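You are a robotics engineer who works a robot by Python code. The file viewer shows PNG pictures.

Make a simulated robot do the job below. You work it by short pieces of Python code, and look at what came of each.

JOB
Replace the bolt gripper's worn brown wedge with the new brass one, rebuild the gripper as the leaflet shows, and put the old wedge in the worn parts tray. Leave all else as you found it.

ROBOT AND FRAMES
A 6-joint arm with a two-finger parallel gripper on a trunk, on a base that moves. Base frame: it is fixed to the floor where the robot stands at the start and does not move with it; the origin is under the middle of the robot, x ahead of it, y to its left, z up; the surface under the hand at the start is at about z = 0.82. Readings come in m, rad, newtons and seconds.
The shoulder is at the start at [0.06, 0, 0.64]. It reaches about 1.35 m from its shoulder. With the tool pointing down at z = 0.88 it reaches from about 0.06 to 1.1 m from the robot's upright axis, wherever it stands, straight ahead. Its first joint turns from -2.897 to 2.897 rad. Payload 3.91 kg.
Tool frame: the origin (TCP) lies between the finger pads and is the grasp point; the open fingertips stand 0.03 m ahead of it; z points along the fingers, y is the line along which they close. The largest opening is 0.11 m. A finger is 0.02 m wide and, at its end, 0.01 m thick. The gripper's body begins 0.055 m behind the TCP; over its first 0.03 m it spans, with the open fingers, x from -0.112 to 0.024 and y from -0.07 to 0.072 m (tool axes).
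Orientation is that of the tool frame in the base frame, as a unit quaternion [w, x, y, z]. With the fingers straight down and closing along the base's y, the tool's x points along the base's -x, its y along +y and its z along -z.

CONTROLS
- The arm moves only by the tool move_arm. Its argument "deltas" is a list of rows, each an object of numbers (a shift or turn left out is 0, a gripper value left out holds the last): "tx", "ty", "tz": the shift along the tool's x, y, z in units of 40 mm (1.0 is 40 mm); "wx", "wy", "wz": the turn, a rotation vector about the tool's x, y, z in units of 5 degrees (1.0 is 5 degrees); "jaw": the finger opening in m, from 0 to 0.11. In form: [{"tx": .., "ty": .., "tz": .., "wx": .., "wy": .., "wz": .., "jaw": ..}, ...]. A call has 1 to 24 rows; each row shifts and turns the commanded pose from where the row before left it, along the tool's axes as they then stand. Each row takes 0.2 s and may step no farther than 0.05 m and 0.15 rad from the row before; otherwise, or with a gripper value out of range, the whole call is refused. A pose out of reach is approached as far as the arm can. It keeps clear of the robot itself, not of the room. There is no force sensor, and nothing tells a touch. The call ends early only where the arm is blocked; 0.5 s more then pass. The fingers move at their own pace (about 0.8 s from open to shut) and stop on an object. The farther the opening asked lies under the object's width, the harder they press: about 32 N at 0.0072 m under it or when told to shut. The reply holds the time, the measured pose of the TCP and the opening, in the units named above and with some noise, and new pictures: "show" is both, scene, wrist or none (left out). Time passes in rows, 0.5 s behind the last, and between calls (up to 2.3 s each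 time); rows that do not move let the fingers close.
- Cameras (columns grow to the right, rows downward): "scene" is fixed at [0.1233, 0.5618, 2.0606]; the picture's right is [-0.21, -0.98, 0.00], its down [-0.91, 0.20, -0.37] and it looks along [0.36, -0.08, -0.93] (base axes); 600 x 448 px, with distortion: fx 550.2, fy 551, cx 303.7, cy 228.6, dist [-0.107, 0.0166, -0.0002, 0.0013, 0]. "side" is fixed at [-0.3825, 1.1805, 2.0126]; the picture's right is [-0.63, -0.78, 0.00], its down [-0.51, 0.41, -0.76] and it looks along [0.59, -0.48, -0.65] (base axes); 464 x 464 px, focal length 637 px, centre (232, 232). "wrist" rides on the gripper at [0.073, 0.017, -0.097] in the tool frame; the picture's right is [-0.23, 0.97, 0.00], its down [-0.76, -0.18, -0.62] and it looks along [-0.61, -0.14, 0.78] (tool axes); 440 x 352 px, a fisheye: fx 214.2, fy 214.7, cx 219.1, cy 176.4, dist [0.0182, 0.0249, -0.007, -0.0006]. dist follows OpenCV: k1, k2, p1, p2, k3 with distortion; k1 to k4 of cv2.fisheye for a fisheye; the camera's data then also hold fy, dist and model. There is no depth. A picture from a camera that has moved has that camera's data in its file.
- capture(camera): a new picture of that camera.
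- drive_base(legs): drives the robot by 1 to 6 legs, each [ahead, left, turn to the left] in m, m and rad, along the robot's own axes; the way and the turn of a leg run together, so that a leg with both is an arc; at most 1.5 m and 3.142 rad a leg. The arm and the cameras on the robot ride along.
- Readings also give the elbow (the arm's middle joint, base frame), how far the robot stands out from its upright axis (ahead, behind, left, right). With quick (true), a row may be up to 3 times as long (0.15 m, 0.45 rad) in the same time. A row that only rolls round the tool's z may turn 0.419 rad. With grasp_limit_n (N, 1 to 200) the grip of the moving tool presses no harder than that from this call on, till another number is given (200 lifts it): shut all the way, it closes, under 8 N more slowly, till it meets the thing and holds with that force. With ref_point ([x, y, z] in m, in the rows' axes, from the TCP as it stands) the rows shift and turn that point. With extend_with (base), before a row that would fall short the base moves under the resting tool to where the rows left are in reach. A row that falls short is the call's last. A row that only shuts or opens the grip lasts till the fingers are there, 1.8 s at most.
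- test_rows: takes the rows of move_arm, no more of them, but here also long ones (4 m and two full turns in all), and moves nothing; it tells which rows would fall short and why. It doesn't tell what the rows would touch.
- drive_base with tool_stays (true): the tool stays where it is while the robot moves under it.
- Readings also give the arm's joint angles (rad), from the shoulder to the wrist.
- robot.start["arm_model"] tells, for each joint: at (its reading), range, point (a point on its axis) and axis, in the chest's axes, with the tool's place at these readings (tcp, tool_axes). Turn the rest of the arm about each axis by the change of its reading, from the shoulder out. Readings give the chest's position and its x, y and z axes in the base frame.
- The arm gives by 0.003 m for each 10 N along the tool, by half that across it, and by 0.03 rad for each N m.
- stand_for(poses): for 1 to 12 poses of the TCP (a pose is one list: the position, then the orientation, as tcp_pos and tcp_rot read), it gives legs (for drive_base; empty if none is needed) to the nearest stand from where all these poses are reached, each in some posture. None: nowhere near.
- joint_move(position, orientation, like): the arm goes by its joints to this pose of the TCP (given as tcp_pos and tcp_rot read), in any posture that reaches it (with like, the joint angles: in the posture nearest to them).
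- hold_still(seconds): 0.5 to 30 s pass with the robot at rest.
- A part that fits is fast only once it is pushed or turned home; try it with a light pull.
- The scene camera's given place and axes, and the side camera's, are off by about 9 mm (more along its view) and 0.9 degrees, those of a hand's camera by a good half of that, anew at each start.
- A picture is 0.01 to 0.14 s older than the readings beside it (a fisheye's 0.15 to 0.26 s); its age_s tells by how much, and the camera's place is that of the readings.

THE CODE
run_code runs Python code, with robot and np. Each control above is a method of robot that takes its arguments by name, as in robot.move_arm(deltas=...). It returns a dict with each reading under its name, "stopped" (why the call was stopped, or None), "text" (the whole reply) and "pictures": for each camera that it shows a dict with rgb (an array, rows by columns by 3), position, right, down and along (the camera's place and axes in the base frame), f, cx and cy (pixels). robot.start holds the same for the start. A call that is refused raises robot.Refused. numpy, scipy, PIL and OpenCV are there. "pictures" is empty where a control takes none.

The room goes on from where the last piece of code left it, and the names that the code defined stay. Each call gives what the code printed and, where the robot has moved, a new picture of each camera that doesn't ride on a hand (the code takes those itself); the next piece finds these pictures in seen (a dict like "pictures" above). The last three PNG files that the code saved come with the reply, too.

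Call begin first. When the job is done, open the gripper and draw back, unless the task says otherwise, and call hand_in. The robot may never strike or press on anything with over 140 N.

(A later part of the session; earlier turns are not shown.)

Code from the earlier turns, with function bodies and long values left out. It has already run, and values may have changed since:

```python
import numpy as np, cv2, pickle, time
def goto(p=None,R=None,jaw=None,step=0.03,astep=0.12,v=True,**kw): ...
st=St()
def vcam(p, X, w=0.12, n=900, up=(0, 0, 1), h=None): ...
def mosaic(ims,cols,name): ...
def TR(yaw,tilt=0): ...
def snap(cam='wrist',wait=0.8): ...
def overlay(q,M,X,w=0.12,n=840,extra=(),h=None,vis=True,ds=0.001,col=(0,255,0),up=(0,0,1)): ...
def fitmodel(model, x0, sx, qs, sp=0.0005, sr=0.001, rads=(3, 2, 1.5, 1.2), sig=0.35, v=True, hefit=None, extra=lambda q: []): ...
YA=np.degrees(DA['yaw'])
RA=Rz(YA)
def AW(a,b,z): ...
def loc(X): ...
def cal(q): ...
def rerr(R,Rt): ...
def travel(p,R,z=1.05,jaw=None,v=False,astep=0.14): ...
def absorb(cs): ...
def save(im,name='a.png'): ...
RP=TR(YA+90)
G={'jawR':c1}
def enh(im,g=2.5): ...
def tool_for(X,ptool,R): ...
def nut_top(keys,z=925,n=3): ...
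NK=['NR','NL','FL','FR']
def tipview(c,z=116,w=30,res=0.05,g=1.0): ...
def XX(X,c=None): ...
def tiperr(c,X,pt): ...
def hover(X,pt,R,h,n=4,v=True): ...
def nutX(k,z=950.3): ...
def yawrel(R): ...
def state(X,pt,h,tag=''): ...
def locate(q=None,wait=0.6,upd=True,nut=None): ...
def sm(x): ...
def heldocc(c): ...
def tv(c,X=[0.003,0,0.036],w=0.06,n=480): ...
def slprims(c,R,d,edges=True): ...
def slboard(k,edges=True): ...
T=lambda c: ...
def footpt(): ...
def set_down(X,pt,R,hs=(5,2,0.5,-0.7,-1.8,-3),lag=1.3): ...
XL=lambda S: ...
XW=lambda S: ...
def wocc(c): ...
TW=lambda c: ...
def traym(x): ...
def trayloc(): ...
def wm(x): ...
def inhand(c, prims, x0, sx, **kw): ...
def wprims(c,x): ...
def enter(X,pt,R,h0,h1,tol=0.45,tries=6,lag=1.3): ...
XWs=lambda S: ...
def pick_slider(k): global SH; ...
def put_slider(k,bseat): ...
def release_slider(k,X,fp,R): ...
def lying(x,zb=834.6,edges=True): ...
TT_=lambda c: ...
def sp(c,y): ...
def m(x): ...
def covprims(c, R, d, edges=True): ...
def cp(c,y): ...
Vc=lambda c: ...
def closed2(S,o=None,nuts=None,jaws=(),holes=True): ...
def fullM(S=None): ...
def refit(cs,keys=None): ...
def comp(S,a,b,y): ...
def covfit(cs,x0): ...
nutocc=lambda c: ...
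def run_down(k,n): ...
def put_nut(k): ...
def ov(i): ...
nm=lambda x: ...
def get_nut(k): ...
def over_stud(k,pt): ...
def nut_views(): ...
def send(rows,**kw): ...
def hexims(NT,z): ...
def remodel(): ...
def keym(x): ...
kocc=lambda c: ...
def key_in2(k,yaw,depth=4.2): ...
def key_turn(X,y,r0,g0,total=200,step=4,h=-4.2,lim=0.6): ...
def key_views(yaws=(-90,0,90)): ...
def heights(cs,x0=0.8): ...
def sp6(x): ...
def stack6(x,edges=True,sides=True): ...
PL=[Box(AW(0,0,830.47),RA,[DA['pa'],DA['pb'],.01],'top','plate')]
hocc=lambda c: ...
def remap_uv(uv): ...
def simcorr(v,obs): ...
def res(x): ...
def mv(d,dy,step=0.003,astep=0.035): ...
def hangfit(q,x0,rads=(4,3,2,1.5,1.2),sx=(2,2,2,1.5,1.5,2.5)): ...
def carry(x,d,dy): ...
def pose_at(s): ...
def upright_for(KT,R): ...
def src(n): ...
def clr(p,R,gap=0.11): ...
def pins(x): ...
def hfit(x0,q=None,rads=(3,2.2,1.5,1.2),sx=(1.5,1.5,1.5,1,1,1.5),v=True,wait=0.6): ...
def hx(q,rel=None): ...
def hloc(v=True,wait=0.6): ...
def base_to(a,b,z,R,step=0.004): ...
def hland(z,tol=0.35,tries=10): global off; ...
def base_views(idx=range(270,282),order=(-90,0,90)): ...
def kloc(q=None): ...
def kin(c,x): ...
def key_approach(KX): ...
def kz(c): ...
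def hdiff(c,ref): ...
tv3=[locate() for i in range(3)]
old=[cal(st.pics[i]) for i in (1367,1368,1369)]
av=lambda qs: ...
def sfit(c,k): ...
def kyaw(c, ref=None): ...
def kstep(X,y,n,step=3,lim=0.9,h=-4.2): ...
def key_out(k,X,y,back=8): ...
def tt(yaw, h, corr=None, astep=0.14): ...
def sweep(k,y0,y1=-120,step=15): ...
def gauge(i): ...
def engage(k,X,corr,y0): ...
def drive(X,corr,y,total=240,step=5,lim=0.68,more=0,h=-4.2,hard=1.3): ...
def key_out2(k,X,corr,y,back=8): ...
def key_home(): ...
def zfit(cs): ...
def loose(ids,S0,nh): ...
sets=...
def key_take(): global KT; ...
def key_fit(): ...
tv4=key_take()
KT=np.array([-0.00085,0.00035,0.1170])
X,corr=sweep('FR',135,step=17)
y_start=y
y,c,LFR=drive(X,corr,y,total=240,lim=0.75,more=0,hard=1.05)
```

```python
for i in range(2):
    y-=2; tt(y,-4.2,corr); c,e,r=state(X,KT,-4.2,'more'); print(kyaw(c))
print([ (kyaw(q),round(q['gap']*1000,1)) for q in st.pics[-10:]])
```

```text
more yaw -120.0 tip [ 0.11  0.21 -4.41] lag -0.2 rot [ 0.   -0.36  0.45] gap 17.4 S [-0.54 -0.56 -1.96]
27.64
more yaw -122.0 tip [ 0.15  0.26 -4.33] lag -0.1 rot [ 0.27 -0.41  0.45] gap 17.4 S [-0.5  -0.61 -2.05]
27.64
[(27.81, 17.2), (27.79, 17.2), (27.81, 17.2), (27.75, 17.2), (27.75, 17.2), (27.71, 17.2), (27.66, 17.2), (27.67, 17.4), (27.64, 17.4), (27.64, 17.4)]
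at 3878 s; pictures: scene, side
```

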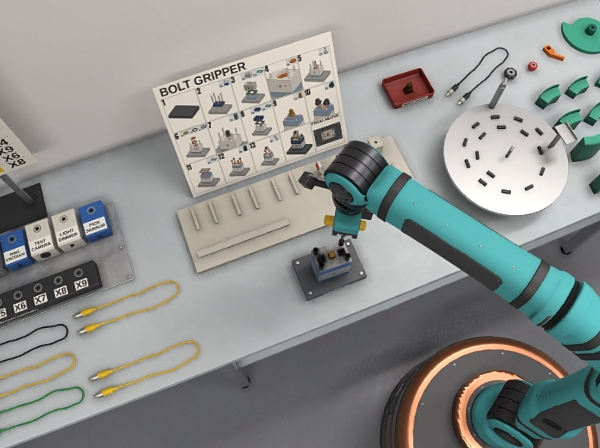

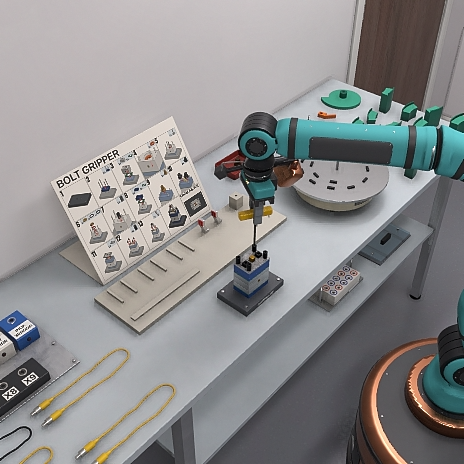

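```python
y,ok=key_out2('FR',X,corr,y); print(ok)
if ok:
    goto(st.p+[0,0,0.008],v=False,step=0.004); c=locate(); print(sfit(c,'FR'),c['gap'],hdiff(c,G['key4']))
```

```text
back yaw -118.0 tip [ 0.18  0.22 -4.7 ] lag -0.5 rot [-0.13 -0.41 -0.05] gap 17.4 S [-0.47 -0.53 -1.98]
back yaw -114.0 tip [ 0.14  0.18 -4.42] lag -0.2 rot [-0.11 -0.48 -0.33] gap 17.4 S [-0.23 -0.51 -1.92]
up yaw -114.0 tip [ 0.09  0.19 -4.53] lag -1.6 rot [-0.18 -0.44 -0.3 ] gap 17.4 S [-0.38 -0.58 -1.95]
    stack dz 0.00 [  0.1  -0.7 839.5   0.   -0.3  -1.7]
up yaw -114.0 tip [-0.36  0.54 -1.87] lag -0.4 rot [-0.13 -0.08 -0.34] gap 17.5 S [-0.35 -0.53 -1.88]
    stack dz 0.09 [ -0.5  -0.6 839.7   0.    0.2  -1.6]
up yaw -114.0 tip [-1.08 -0.2  -0.61] lag -0.7 rot [-0.14 -0.13 -0.34] gap 17.5 S [-0.26 -0.49 -1.73]
    stack dz 0.09 [ -0.   -0.7 839.6  -0.1  -0.   -1.5]
up yaw -114.0 tip [-1.25  0.25  0.35] lag -1.2 rot [-0.15 -0.11 -0.34] gap 17.5 S [-0.25 -0.49 -1.61]
    stack dz 0.03 [ -0.4  -0.7 839.6  -0.1   0.2  -1.5]
up yaw -114.0 tip [-1.11  0.56  2.03] lag -1.0 rot [-0.09 -0.1  -0.34] gap 17.5 S [-0.33 -0.6  -1.72]
    stack dz 0.00 [  0.1  -0.9 839.4  -0.1  -0.2  -1.6]
out yaw -114.0 tip [-0.81  0.14  5.44] lag -0.6 rot [-0.1  -0.09 -0.33] gap 17.5 S [-0.33 -0.66 -1.79]
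    stack dz 0.49 [ -0.4  -1.  840.   -0.1   0.2  -1.5]
True
(np.float64(-1.2100000000000364), array([  0.1546,  -0.6998, 839.1481,  -0.1179,  -0.2573,  -1.5589])) 0.0175 (1129, 3147)
at 3889 s; pictures: scene, side
```

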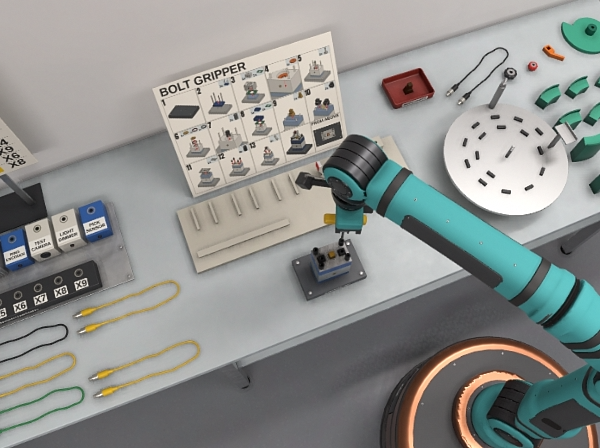

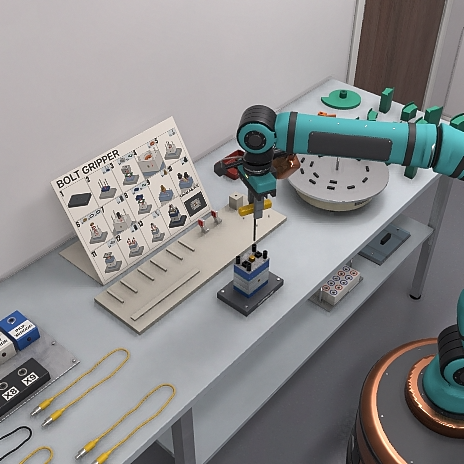

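```python
ref=[q for q in st.pics[-90:] if abs(yawrel(q['cmd'][1])+120)<1 and loc(q['cmd'][0])[2]>1070][0]; ref=cal(ref); cur=st.c
print(ref['id'],cur['id'],hdiff(cur,ref))
mosaic([cv2.resize(q['rgb'][50:230,120:300],(720,720),interpolation=cv2.INTER_CUBIC) for q in (ref,cur)],2,'a.png')
mosaic([cv2.resize(tipview(q,w=20,res=0.03),(600,600)) for q in (ref,cur)],2,'b.png')
print(st.last['text'][:600])
```

```text
1855 1924 (721, 2895)
time_s: 3888.6
tcp_pos: [0.503, 0.3847, 1.0798]
tcp_rot: [0.001, 0.793, 0.61, -0.001]
finger_gap: 0.0175
joint angles: [-0.719, -0.017, 0.0, 1.576, -0.003, 1.581, 2.548]
elbow: [0.0879, 0.0248, 1.2352]
robot x, y, heading: [0.0035, -0.0034, 0.0]
stands out: [0.562, 0.305, 0.478, 0.305]
chest position: [0.062, 0.0003, 0.6398]
chest axes: [[1.0, 0.0, -0.0025], [0.0, 1.0, -0.0013], [0.0025, 0.0013, 1.0]]
at 3889 s; pictures: a.png, b.png
```

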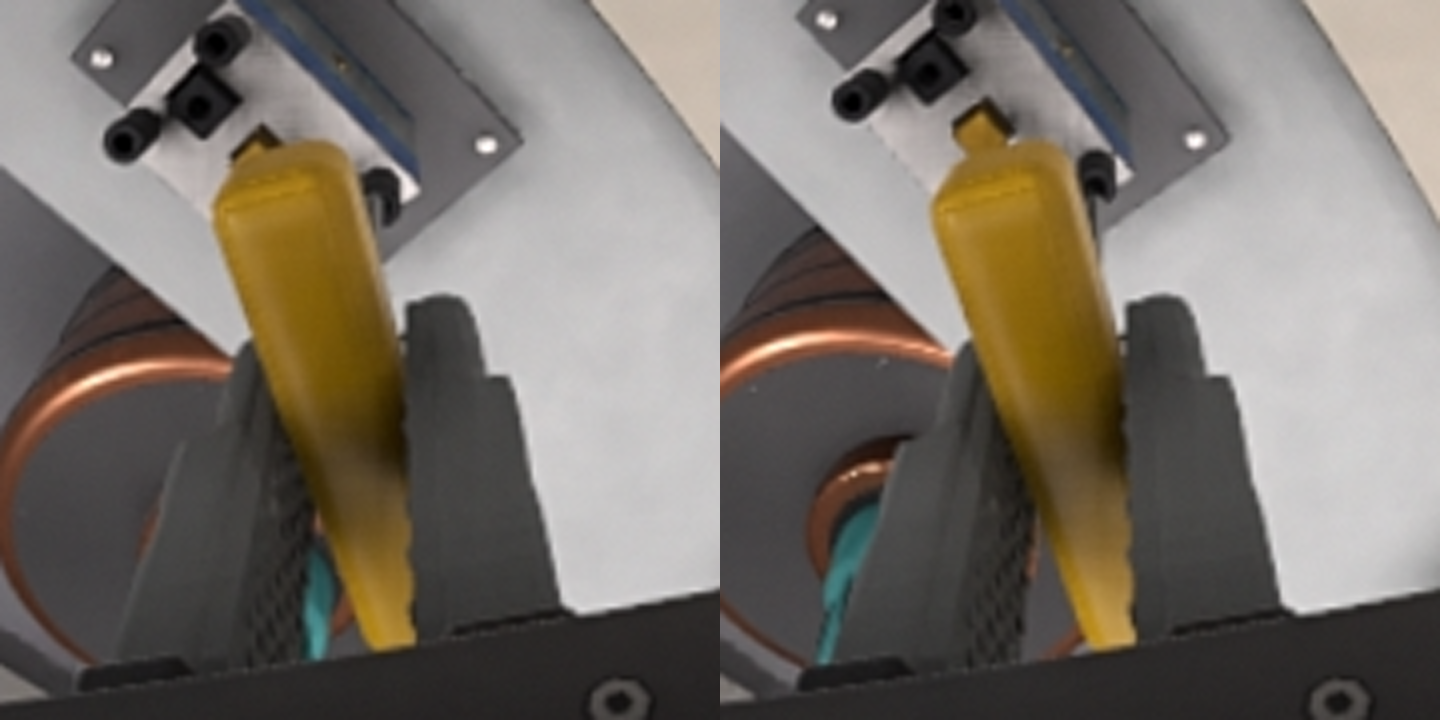

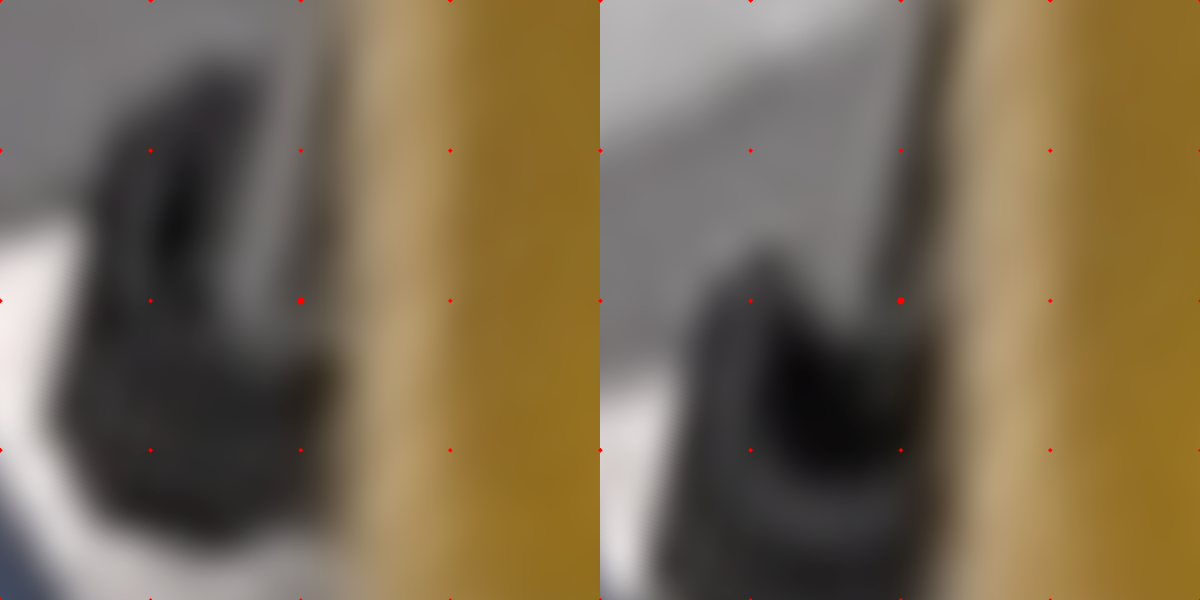

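```python
KT=np.array([-0.0011,0.0005,0.1170])
ok=key_home(); print(ok)
if ok: KX=key_fit()
```

```text
hover mean [ 0.07 -0.07 -0.31] sd [0.44 0.46 0.19] rot [ 0.   -0.18  0.05] 302 [0.16 0.17 0.23] S [-0.33 -0.45 -1.74]
land(1) [ 0.23 -0.13 -0.41]
h -3 tip [ 0.44  0.51 -3.33] lag -0.3 rot [-0.2  -0.19  0.01] gap 17.5 S [-0.33 -0.45 -1.74]
h -8 tip [ 0.33 -0.06 -7.64] lag 0.4 rot [-0.3  -0.19  0.  ] gap 17.5 S [-0.33 -0.45 -1.74]
h -20 tip [  0.12   0.85 -20.03] lag -0.0 rot [-0.33 -0.34  0.07] gap 17.5 S [-0.33 -0.45 -1.74]
h -32 tip [  0.02  -0.22 -31.63] lag 0.4 rot [-0.25 -0.26  0.03] gap 17.5 S [-0.33 -0.45 -1.74]
h -38 tip [  0.53  -0.55 -37.83] lag 0.2 rot [-0.23 -0.04  0.01] gap 17.5 S [-0.33 -0.45 -1.74]
h -40 tip [  0.51  -0.32 -38.49] lag 1.5 rot [-0.34 -0.3  -0.01] gap 17.5 S [-0.33 -0.45 -1.74]
True
n 2272 mad px 0.15
[ 250.62 -232.42  940.52    1.25   -0.      0.22]
n 2267 mad px 0.14
[ 250.6  -232.44  940.51    1.27    0.02    0.23]
at 3930 s; pictures: scene, side, a.png
```

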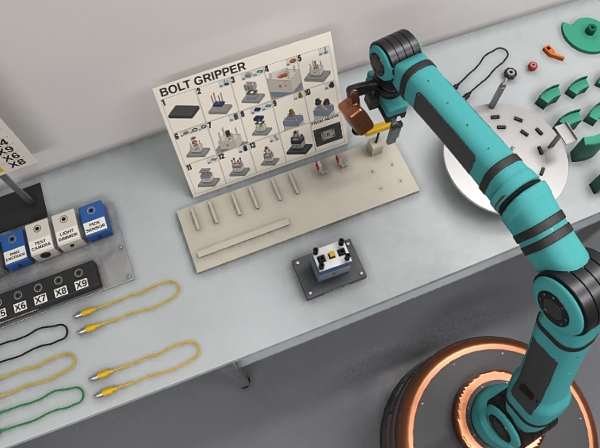

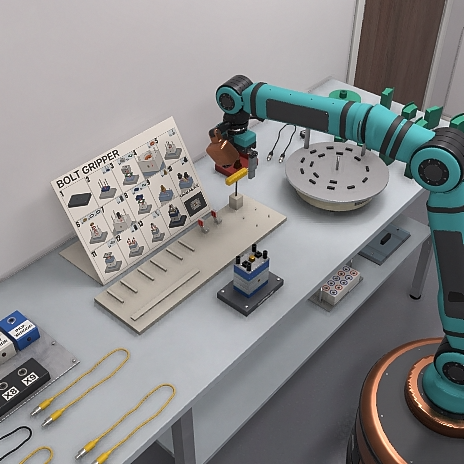

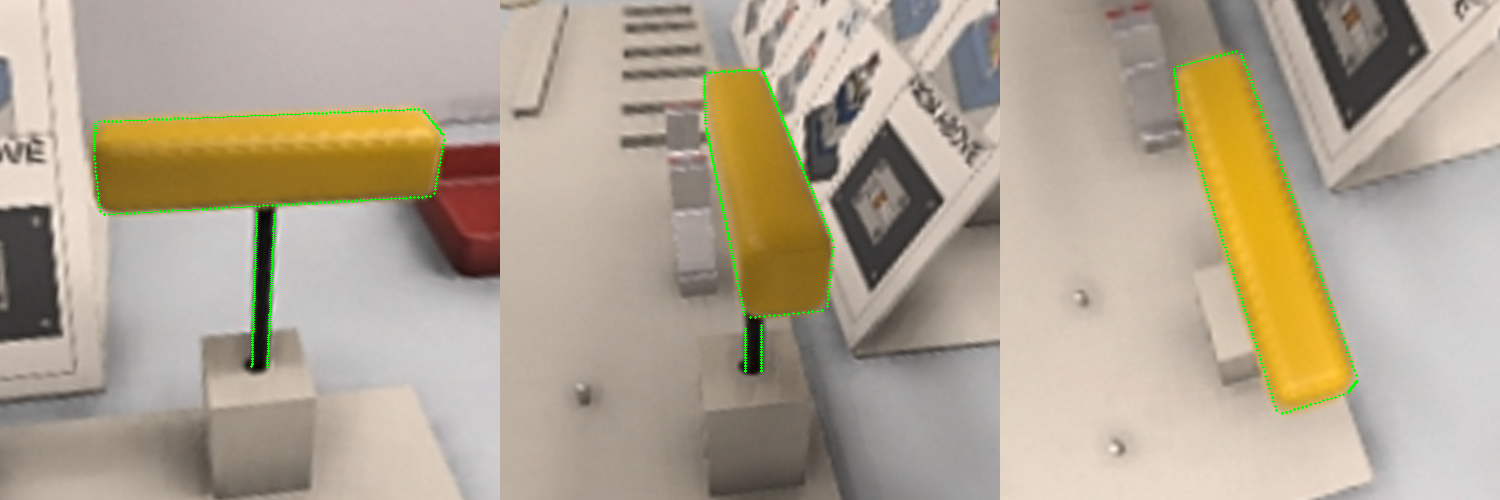

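```python
travel(AW(0,0,1030),RP,z=1.03,jaw=0.11); c=locate(); absorb([c])
BV3=base_views(order=(90,0,-90))
sets['BV3']=loose([q['id'] for q in BV3],st.S.copy(),0.8)
for k,cs in sets.items(): print(k,heights(cs)[0])
zfit(sets['B0']); zfit(sets['BV3'])
NT3=nut_top(NK)
mosaic(hexims(NT3,950.6),4,'a.png'); print(st.S)
```

```text
B0 [ -0.09   0.08   0.21 932.03   0.11  -0.09   0.12   0.88   0.9    0.74   0.76]
BV1 [  0.17   0.28   0.31 932.22   0.02   0.38  -0.21   0.87   1.13   1.06   1.02]
BV2 [ -0.02  -0.32  -1.07 932.13   0.41   0.37  -1.44   0.94   0.91   0.85   1.04]
BV3 [ -0.24  -0.67  -1.75 932.02   0.39  -0.33  -1.45   0.88   0.92   0.76   0.72]
{'a': 0.08, 'b': -0.09, 'yaw': 0.11, 'ca': 0.04, 'cb': -0.2, 'cy': 0.22, 'cz': 932.42, 'rx': -0.04, 'ry': 1.71, 'Ra': -0.59, 'Rb': -23.55, 'Rz': 938.22, 'La': -0.48, 'Lb': 22.49, 'Lz': 938.25, 'Wa': -0.07, 'Wb': -0.17, 'Wz': 942.07, 'n0': 0.84, 'n1': 0.8, 'n2': 0.63, 'n3': 0.72, 'z3': 928.91, 'z2': 899.12, 'z1': 855.5, 'ba': 0.41, 'bb': 0.32, 'by': 0.46}
   cam dz [-0.1  -0.11 -0.17 -0.11 -0.07  0.08 -0.11  0.12 -0.06 -0.08 -0.05 -0.14]
{'a': 0.38, 'b': -0.35, 'yaw': -1.47, 'ca': 0.12, 'cb': -0.9, 'cy': -1.71, 'cz': 932.79, 'rx': -0.02, 'ry': 3.81, 'Ra': -0.85, 'Rb': -24.31, 'Rz': 938.34, 'La': -0.56, 'Lb': 21.84, 'Lz': 938.4, 'Wa': -0.58, 'Wb': -0.84, 'Wz': 942.38, 'n0': 0.85, 'n1': 0.83, 'n2': 0.6, 'n3': 0.67, 'z3': 928.46, 'z2': 899.51, 'z1': 855.5, 'ba': 0.4, 'bb': -0.13, 'by': -1.54}
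   cam dz [-0.1  -0.11 -0.09 -0.11 -0.02  0.02 -0.05 -0.04 -0.03 -0.07 -0.12 -0.03]
[-0.6381 -0.1705 -0.7189]
at 4000 s; pictures: scene, side, a.png
```

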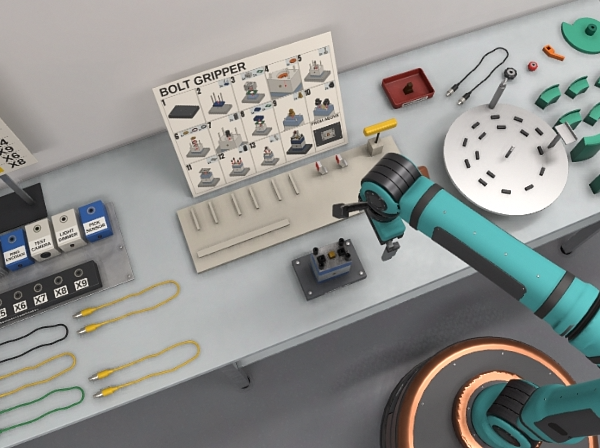

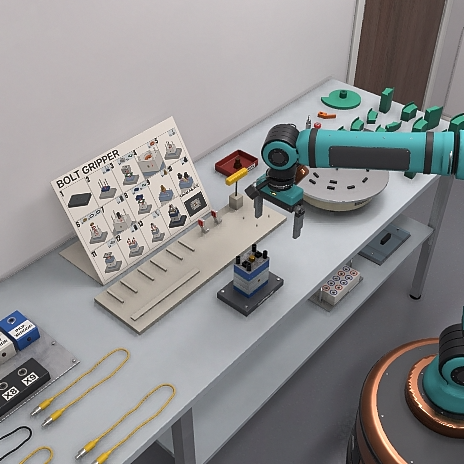

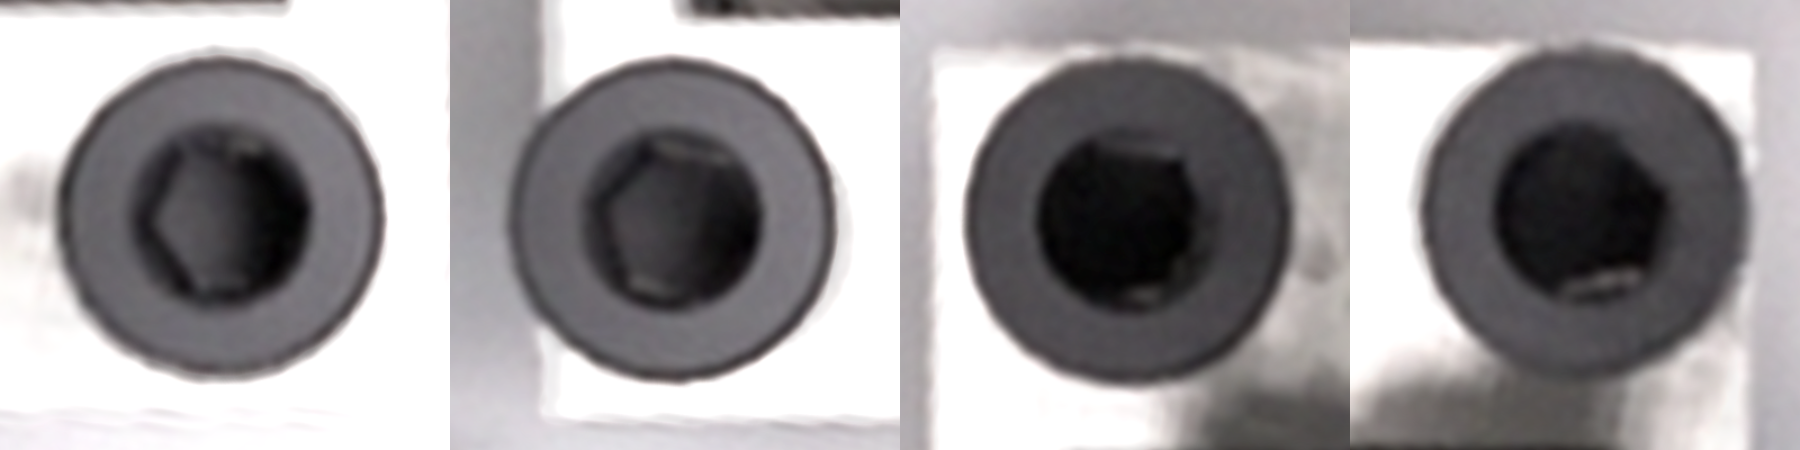

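```python
st.S=np.array([0.38,-0.35,-1.45]); st.nh.update(NR=0.88,NL=0.9,FL=0.76,FR=0.72); remodel()
KX=key_fit(); c=key_approach(KX)
tv5=key_take()
if tv5: mosaic([cv2.resize(av(q),(600,600)) for q in (old,tv4,tv5)],3,'b.png')
```

```text
n 2244 mad px 0.14
[ 250.77 -232.47  940.44    1.23    0.07    0.11]
n 2237 mad px 0.14
[ 250.76 -232.52  940.45    1.31    0.1     0.14]
settle(6) [ 0.14 -0.01  0.11] rot [ 0.27 -0.02  0.26] S [ 0.38 -0.35 -1.45]
[-0.01  0.44 10.11]
 tcp [ 250.93 -232.54  950.85] cmd [ 251.13 -232.75  950.49] rot [ 0.19 -0.02 -0.24] yaw 89.90 gap 17.3 (249, 0.11)
3 [ 250.01 -230.14  954.08] 0.0173 (97, 3065)
12 [ 250.49 -230.3   963.84] 0.0173 (130, 3065)
25 [ 249.53 -230.22  978.45] 0.0173 (93, 3065)
32 [ 250.83 -229.56  984.97] 0.0173 (117, 3065)
5 [ 250.3  -230.84  957.74] 0.0173 (42, 3065)
32 [ 250.   -231.02  983.68] 0.0173 (129, 3065)
[ 250.26 -230.52 1003.63] 0.0173 (89, 3065)
at 4048 s; pictures: scene, side, a.png, b.png
```

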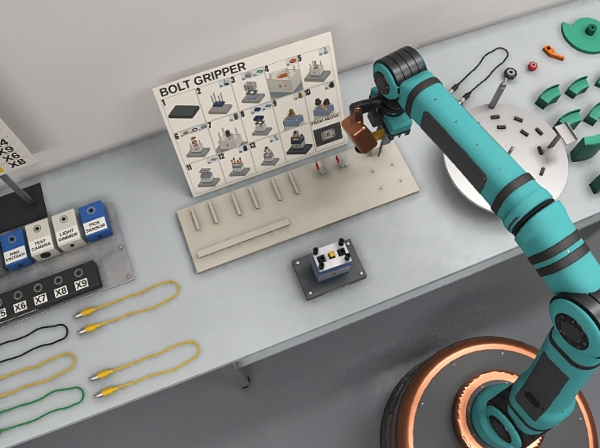

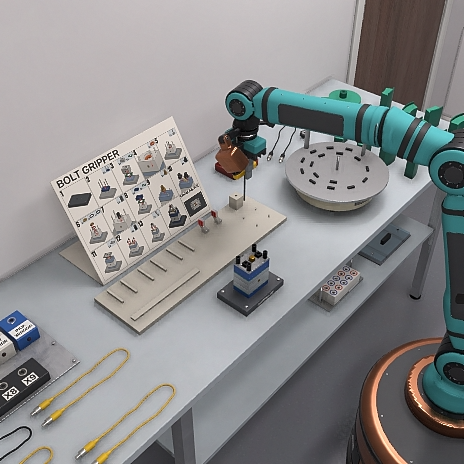

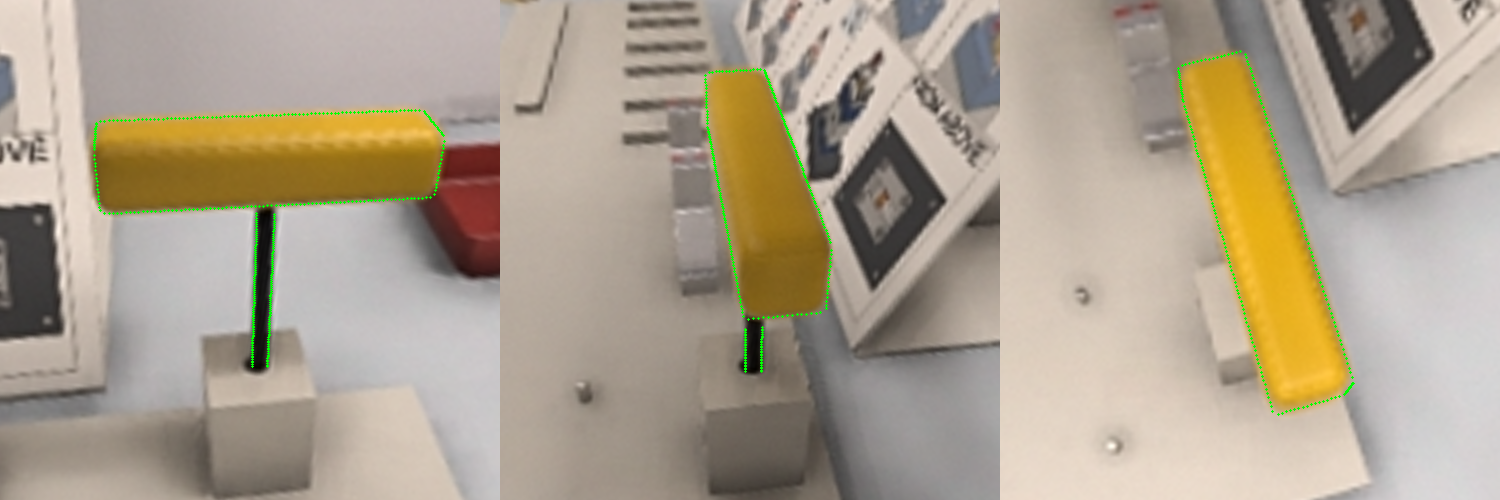

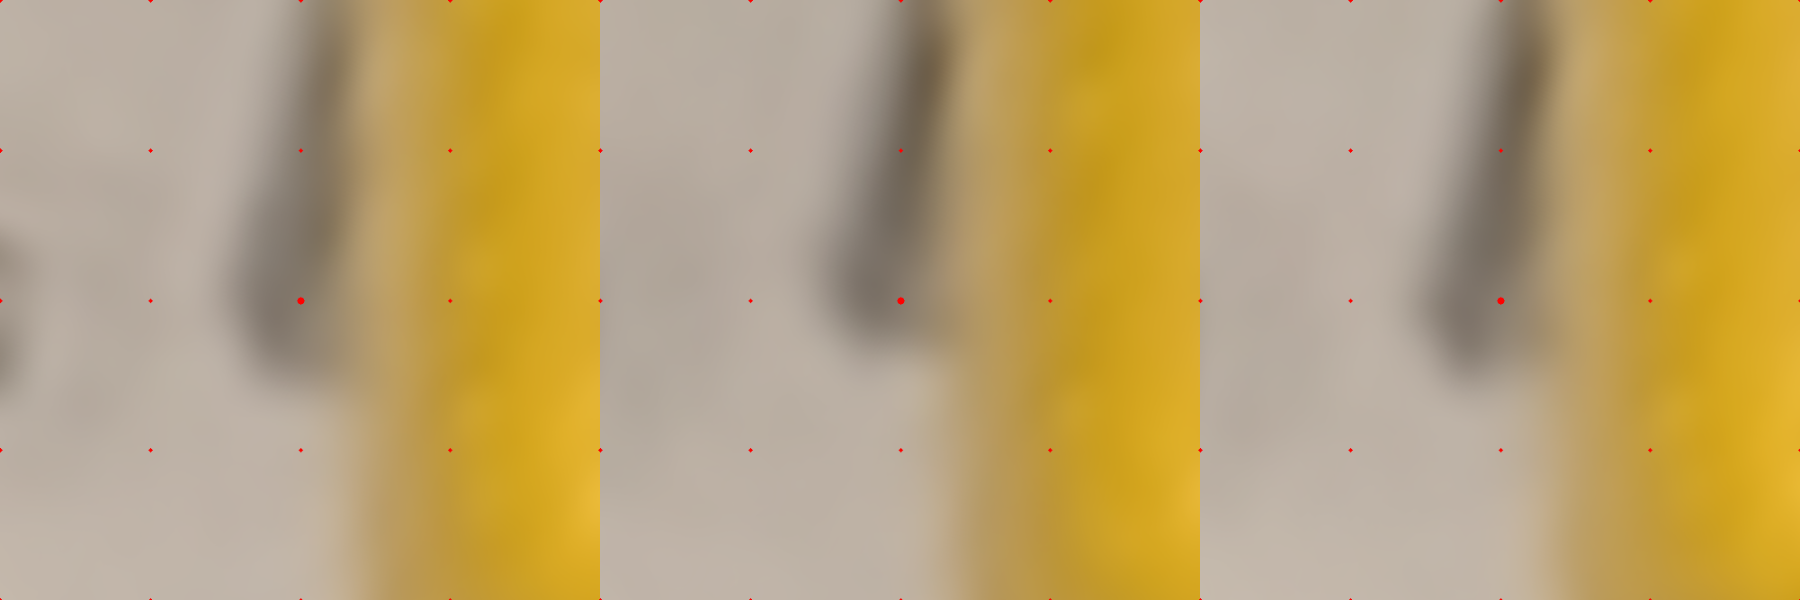

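```python
KT=np.array([-0.00015,0.00045,0.1174])
def snug(k,y0,total):
    X=nutX(k,950.3+st.nh[k]-0.58); R=TR(YA+y0)
    travel(tool_for(XX(X),KT,R)+[0,0,0.012],R,z=1.085); c=hover(X,KT,R,6,3); st.h=6
    corr=lambda y:np.array([-0.014,0.005,0,0])*(y0-y)
    for attempt in range(3):
        y=engage(k,X,corr,y0)
        if y is not None: break
    else: print('no entry'); return None
    rr=(RA.T@rerr(st.c['tR'],st.R))[2]
    y,c,L=drive(X,corr,y,total=total,step=5,lim=rr+1.0,more=0,hard=rr+1.3)
    return X,corr,y
res=snug('NR',121,60)
```

```text
hover mean [ 0.41  0.11 -0.97] sd [0.23 0.2  0.42] rot [ 0.14 -0.19 -0.07] 1321 [0.18 0.22 0.22] S [-0.23 -0.58 -2.14]
land(2) [-0.3   0.31 -0.52]
entry yaw 121.0 tip [-0.1   0.57 -0.28] lag 1.2 rot [-0.08 -0.11  0.07] gap 17.3 S [-0.09 -0.61 -2.09]
push yaw 121.0 tip [-0.07  0.51 -0.42] lag 2.6 rot [-0.45  0.    0.06] gap 17.3 S [-0.01 -0.56 -1.93]
seek yaw 116.0 tip [ 0.01 -0.04 -1.64] lag 1.4 rot [-0.35  0.09 -0.01] gap 17.3 S [-0.12 -0.58 -1.91]
seek yaw 111.0 tip [-0.05  0.03 -1.89] lag 1.1 rot [-0.28 -0.04  0.13] gap 17.3 S [ 0.07 -0.39 -1.89]
seek yaw 106.0 tip [-0.31  0.12 -1.95] lag 1.0 rot [-0.09 -0.16  0.48] gap 17.3 S [ 0.09 -0.24 -1.73]
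seek yaw 101.0 tip [-0.76  0.76 -2.33] lag 0.7 rot [-0.24 -0.18  0.41] gap 16.9 S [-0.37 -0.14 -0.86]
seated yaw 101.0 tip [-0.66  0.55 -2.19] lag 2.0 rot [ 0.03 -0.    0.4 ] gap 17.1 S [-0.6  -0.16 -0.44]
limit
5:0.71 10:0.88
last [[ 5.    0.71 17.1  -0.18 -0.42  0.99 -2.34]
 [10.    0.88 17.8   0.01 -0.53  1.17 -2.24]]
at 4073 s; pictures: scene, side
```

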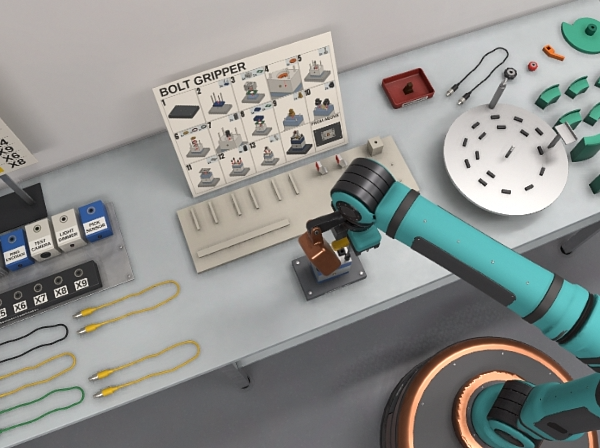

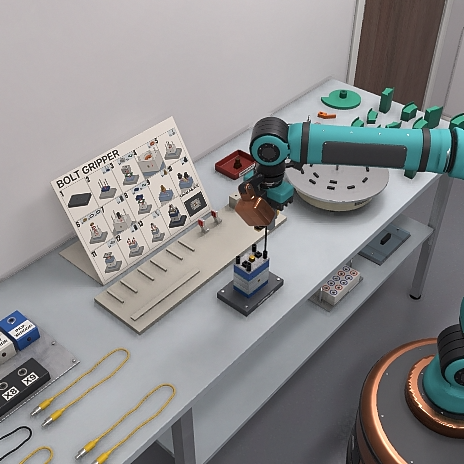

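```python
X,corr,y=res
q0=cal(st.pics[st.c['id']-9]); qa=st.c
for d in (4,8):
    tt(y+d,-3.5,corr); c,e,r=state(X,KT,-3.5,'back')
y+=8
print(kz(q0),kz(c))
mosaic([cv2.resize(q['rgb'][50:230,120:300],(600,600),interpolation=cv2.INTER_CUBIC) for q in (q0,qa,c)],3,'a.png')
mosaic([cv2.resize(tipview(q,w=20,res=0.03),(600,600)) for q in (q0,qa,c)],3,'b.png')
```

```text
back yaw 95.0 tip [-0.49  0.72 -1.73] lag 1.8 rot [0.09 0.06 0.66] gap 17.3 S [-0.99  0.19  0.52]
back yaw 99.0 tip [-0.72  0.59 -2.32] lag 1.2 rot [ 0.11 -0.29  0.36] gap 17.3 S [-0.98  0.16  0.47]
(array([ 0.56,  0.55,  9.86, -0.49,  1.75,  0.84]), 81) (array([-0.22,  0.57,  9.69, -0.39,  2.45,  0.42]), 75)
at 4075 s; pictures: scene, side, a.png, b.png
```

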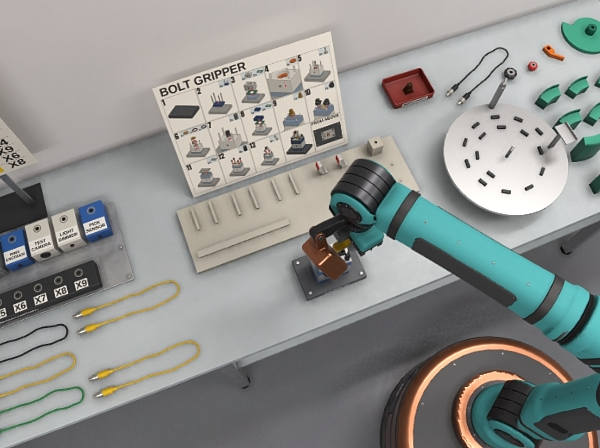

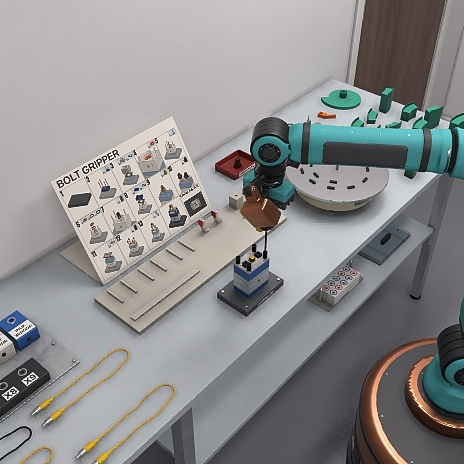

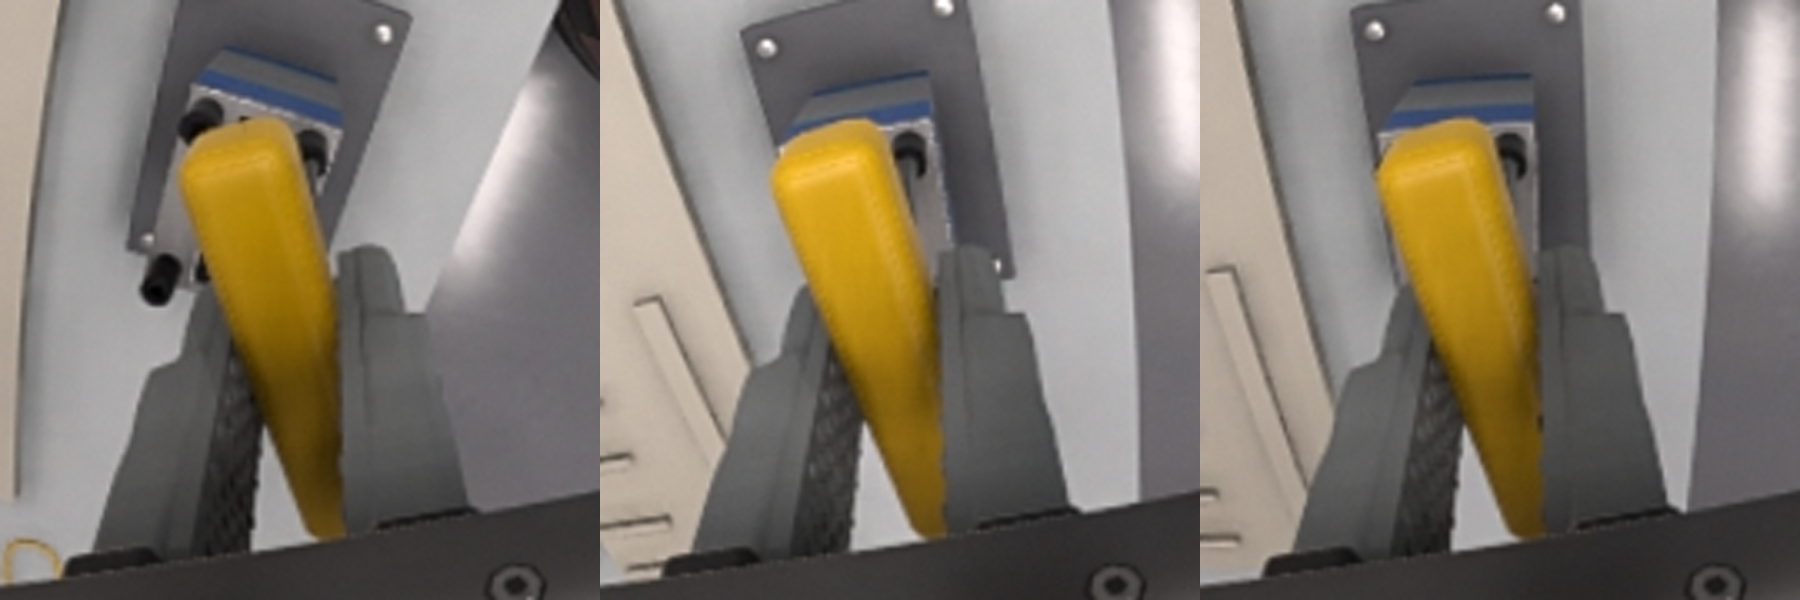

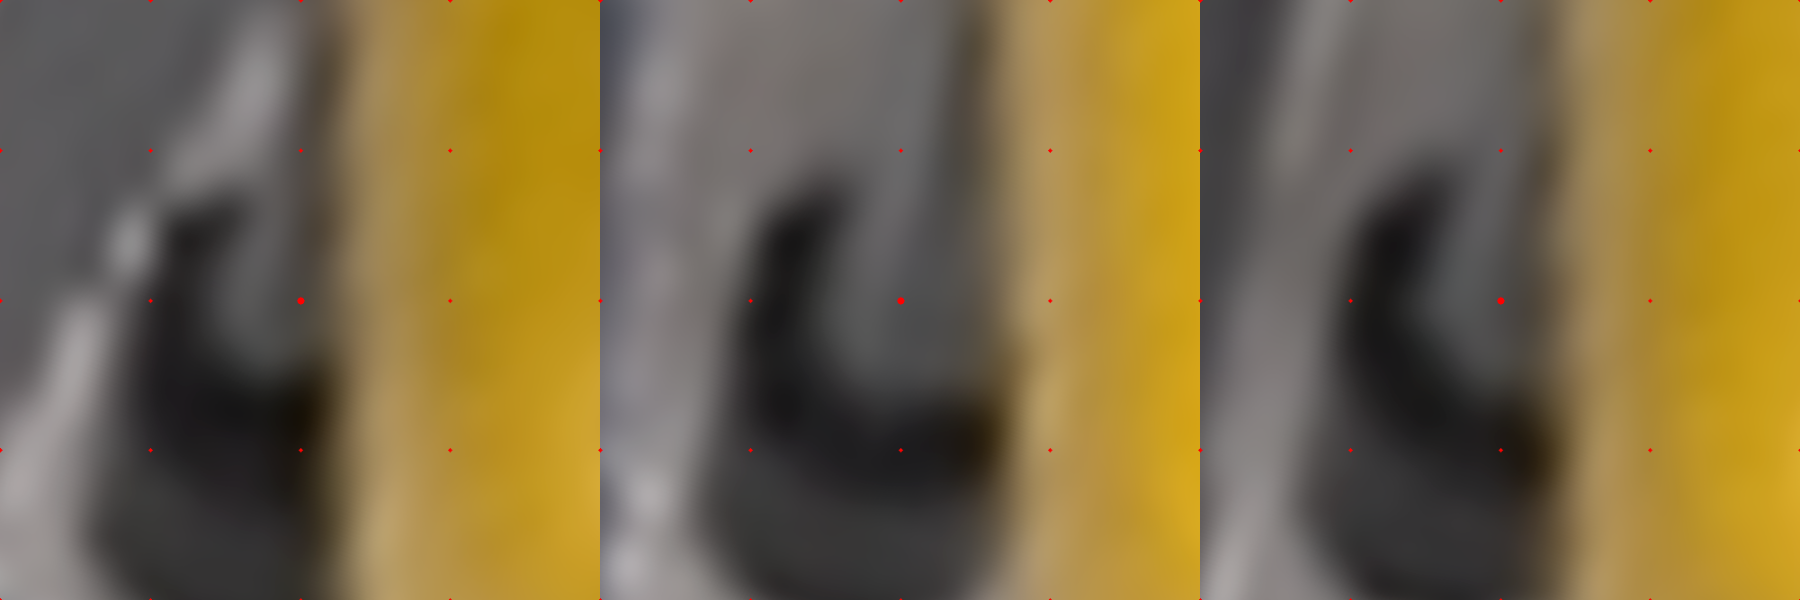

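```python
q0=cal(st.pics[c['id']-11])
ims=[]
for q in (q0,cal(st.pics[qa['id']]),cal(st.pics[c['id']])):
    f=fitmodel(lambda x:stack6(x)+PL+st.BM+list(st.more),np.r_[0,-0.4,840.5,0,0,-1.4],np.array([.7,.7,1.5,1,1,1.5]),[q],rads=(3,2.2,1.5,1.2),extra=kocc,v=False); print(f['x'].round(2),f['n'],f['mad'])
    ims.append(overlay(f['cams'][0],stack6(f['x'])+PL,AW(0,-15,890),w=0.15,n=640))
mosaic(ims,3,'a.png')
sc=robot.capture(camera='side')['pictures']['side']; save(enh(vcam(sc,AW(0,0,930),w=0.25,n=800)['rgb'],1.1),'b.png')
```

```text
[ -0.06  -1.2  839.56  -0.31  -0.05  -1.82] 1362 0.11097745805976465
[  1.23  -0.3  840.31   0.55  -0.03  -3.42] 1046 0.13564379630346107
[ -0.05  -0.96 840.35  -0.12   0.23  -1.59] 1090 0.10963604632495064
at 4075 s; pictures: a.png, b.png
```

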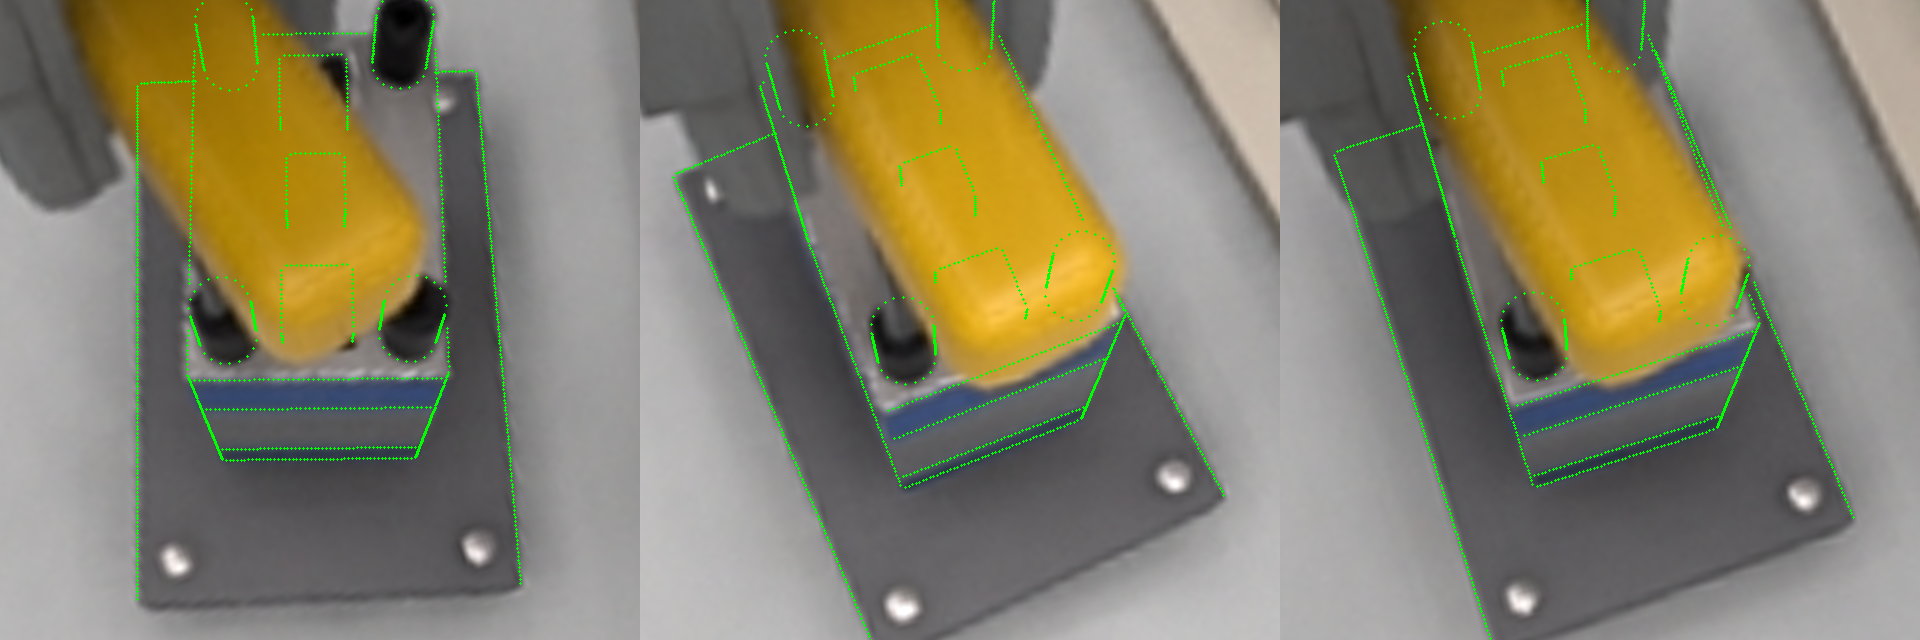

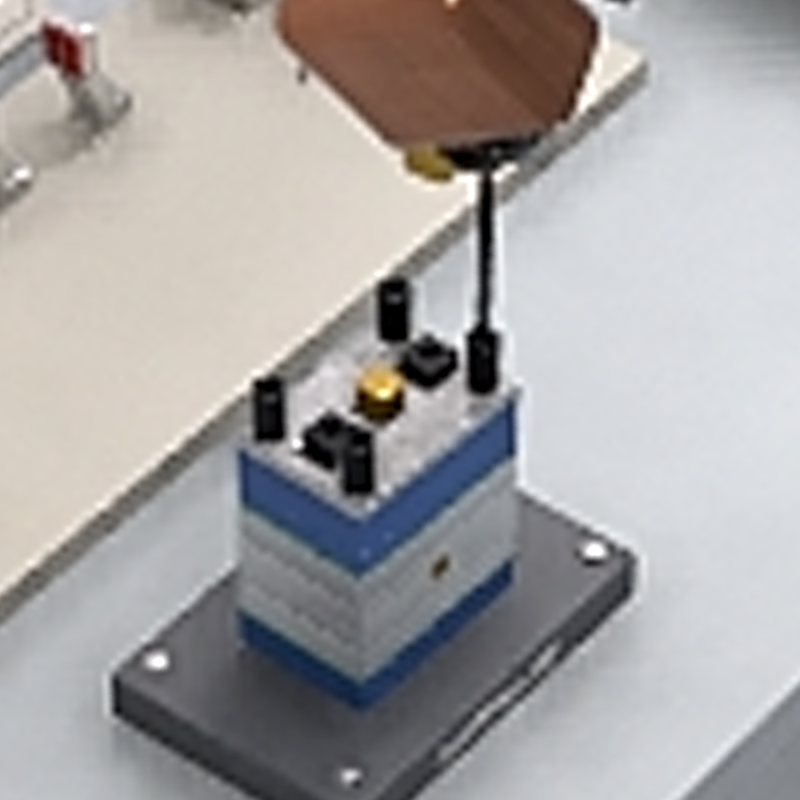

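```python
def st2(h,tag=''):
    st.S=Sfix.copy(); st.M=fullM(); q=cal(snap(wait=0.6)); M=st.M
    f=fitmodel(lambda x:M,np.zeros(0),np.zeros(0),[q],v=False,rads=(3,2.2,1.5,1.2),extra=st.extra); c=f['cams'][0]; c['S']=Sfix.copy(); st.c=c
    e=tiperr(c,X,KT); r=RA.T@rerr(c['tR'],st.R)
    print(tag,'yaw %.1f'%yawrel(st.R),'tip',np.round(e,2),'lag %.1f'%(e[2]-h),'rot',np.round(r,2),'gap %.1f'%(c['gap']*1000),'tw',kyaw(c)); return c,e,r
Sfix=np.array([0.1,-0.6,-1.7])
for i in range(5):
    y+=3; tt(y,-4.2,corr); c,e,r=st2(-4.2,'back')
    if e[2]<-3.5: break
```

```text
back yaw 102.0 tip [-0.63  0.73 -2.26] lag 1.9 rot [ 0.03 -0.32  0.17] gap 17.3 tw 28.22
back yaw 105.0 tip [-0.78  0.64 -2.52] lag 1.7 rot [ 0.35 -0.28  0.02] gap 17.3 tw 28.23
back yaw 108.0 tip [-0.83  0.38 -3.3 ] lag 0.9 rot [ 0.31 -0.29 -0.13] gap 17.6 tw 28.28
back yaw 111.0 tip [-0.95  0.38 -3.93] lag 0.3 rot [ 0.06 -0.36 -0.1 ] gap 17.6 tw 28.28
at 4080 s; pictures: scene, side
```

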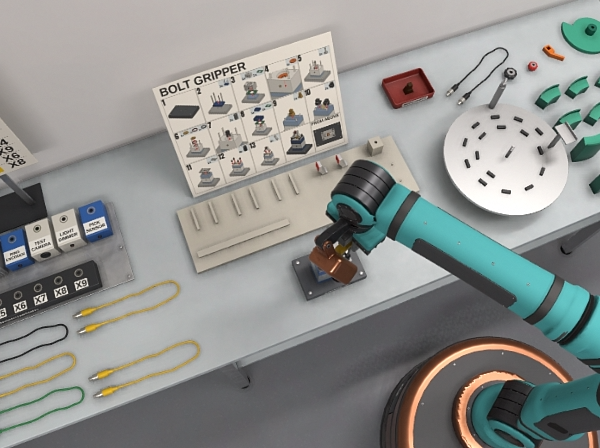

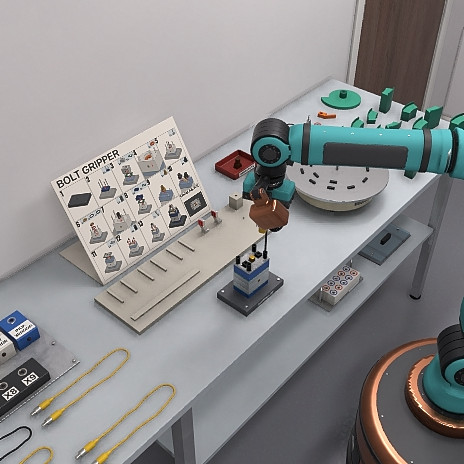

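```python
y_start=y; log=[]
for i in range(22):
    y-=3; tt(y,-4.3,corr); c,e,r=st2(-4.3,'cw %d'%(y_start-y)); log.append(r[2])
    if r[2]>1.0 or c['gap']>0.0182 or e[2]>-3.0: break
    if y<=62: break
```

```text
cw 3 yaw 108.0 tip [-0.98  0.46 -4.1 ] lag 0.2 rot [ 0.36 -0.3   0.1 ] gap 17.6 tw 28.31
cw 6 yaw 105.0 tip [-0.82  0.45 -4.23] lag 0.1 rot [ 0.3  -0.13  0.28] gap 17.6 tw 28.27
cw 9 yaw 102.0 tip [-0.77  0.67 -4.53] lag -0.2 rot [ 0.13 -0.04  0.45] gap 17.6 tw 28.28
cw 12 yaw 99.0 tip [-0.96  0.75 -4.74] lag -0.4 rot [ 0.57 -0.01  0.74] gap 17.4 tw 28.11
cw 15 yaw 96.0 tip [-0.92  1.02 -4.11] lag 0.2 rot [0.48 0.14 0.89] gap 17.5 tw 27.77
cw 18 yaw 93.0 tip [-0.69  1.36 -3.84] lag 0.5 rot [0.63 0.17 0.83] gap 17.5 tw 27.55
cw 21 yaw 90.0 tip [-0.82  1.07 -3.87] lag 0.4 rot [0.53 0.15 1.04] gap 17.4 tw 27.52
at 4089 s; pictures: scene, side
```

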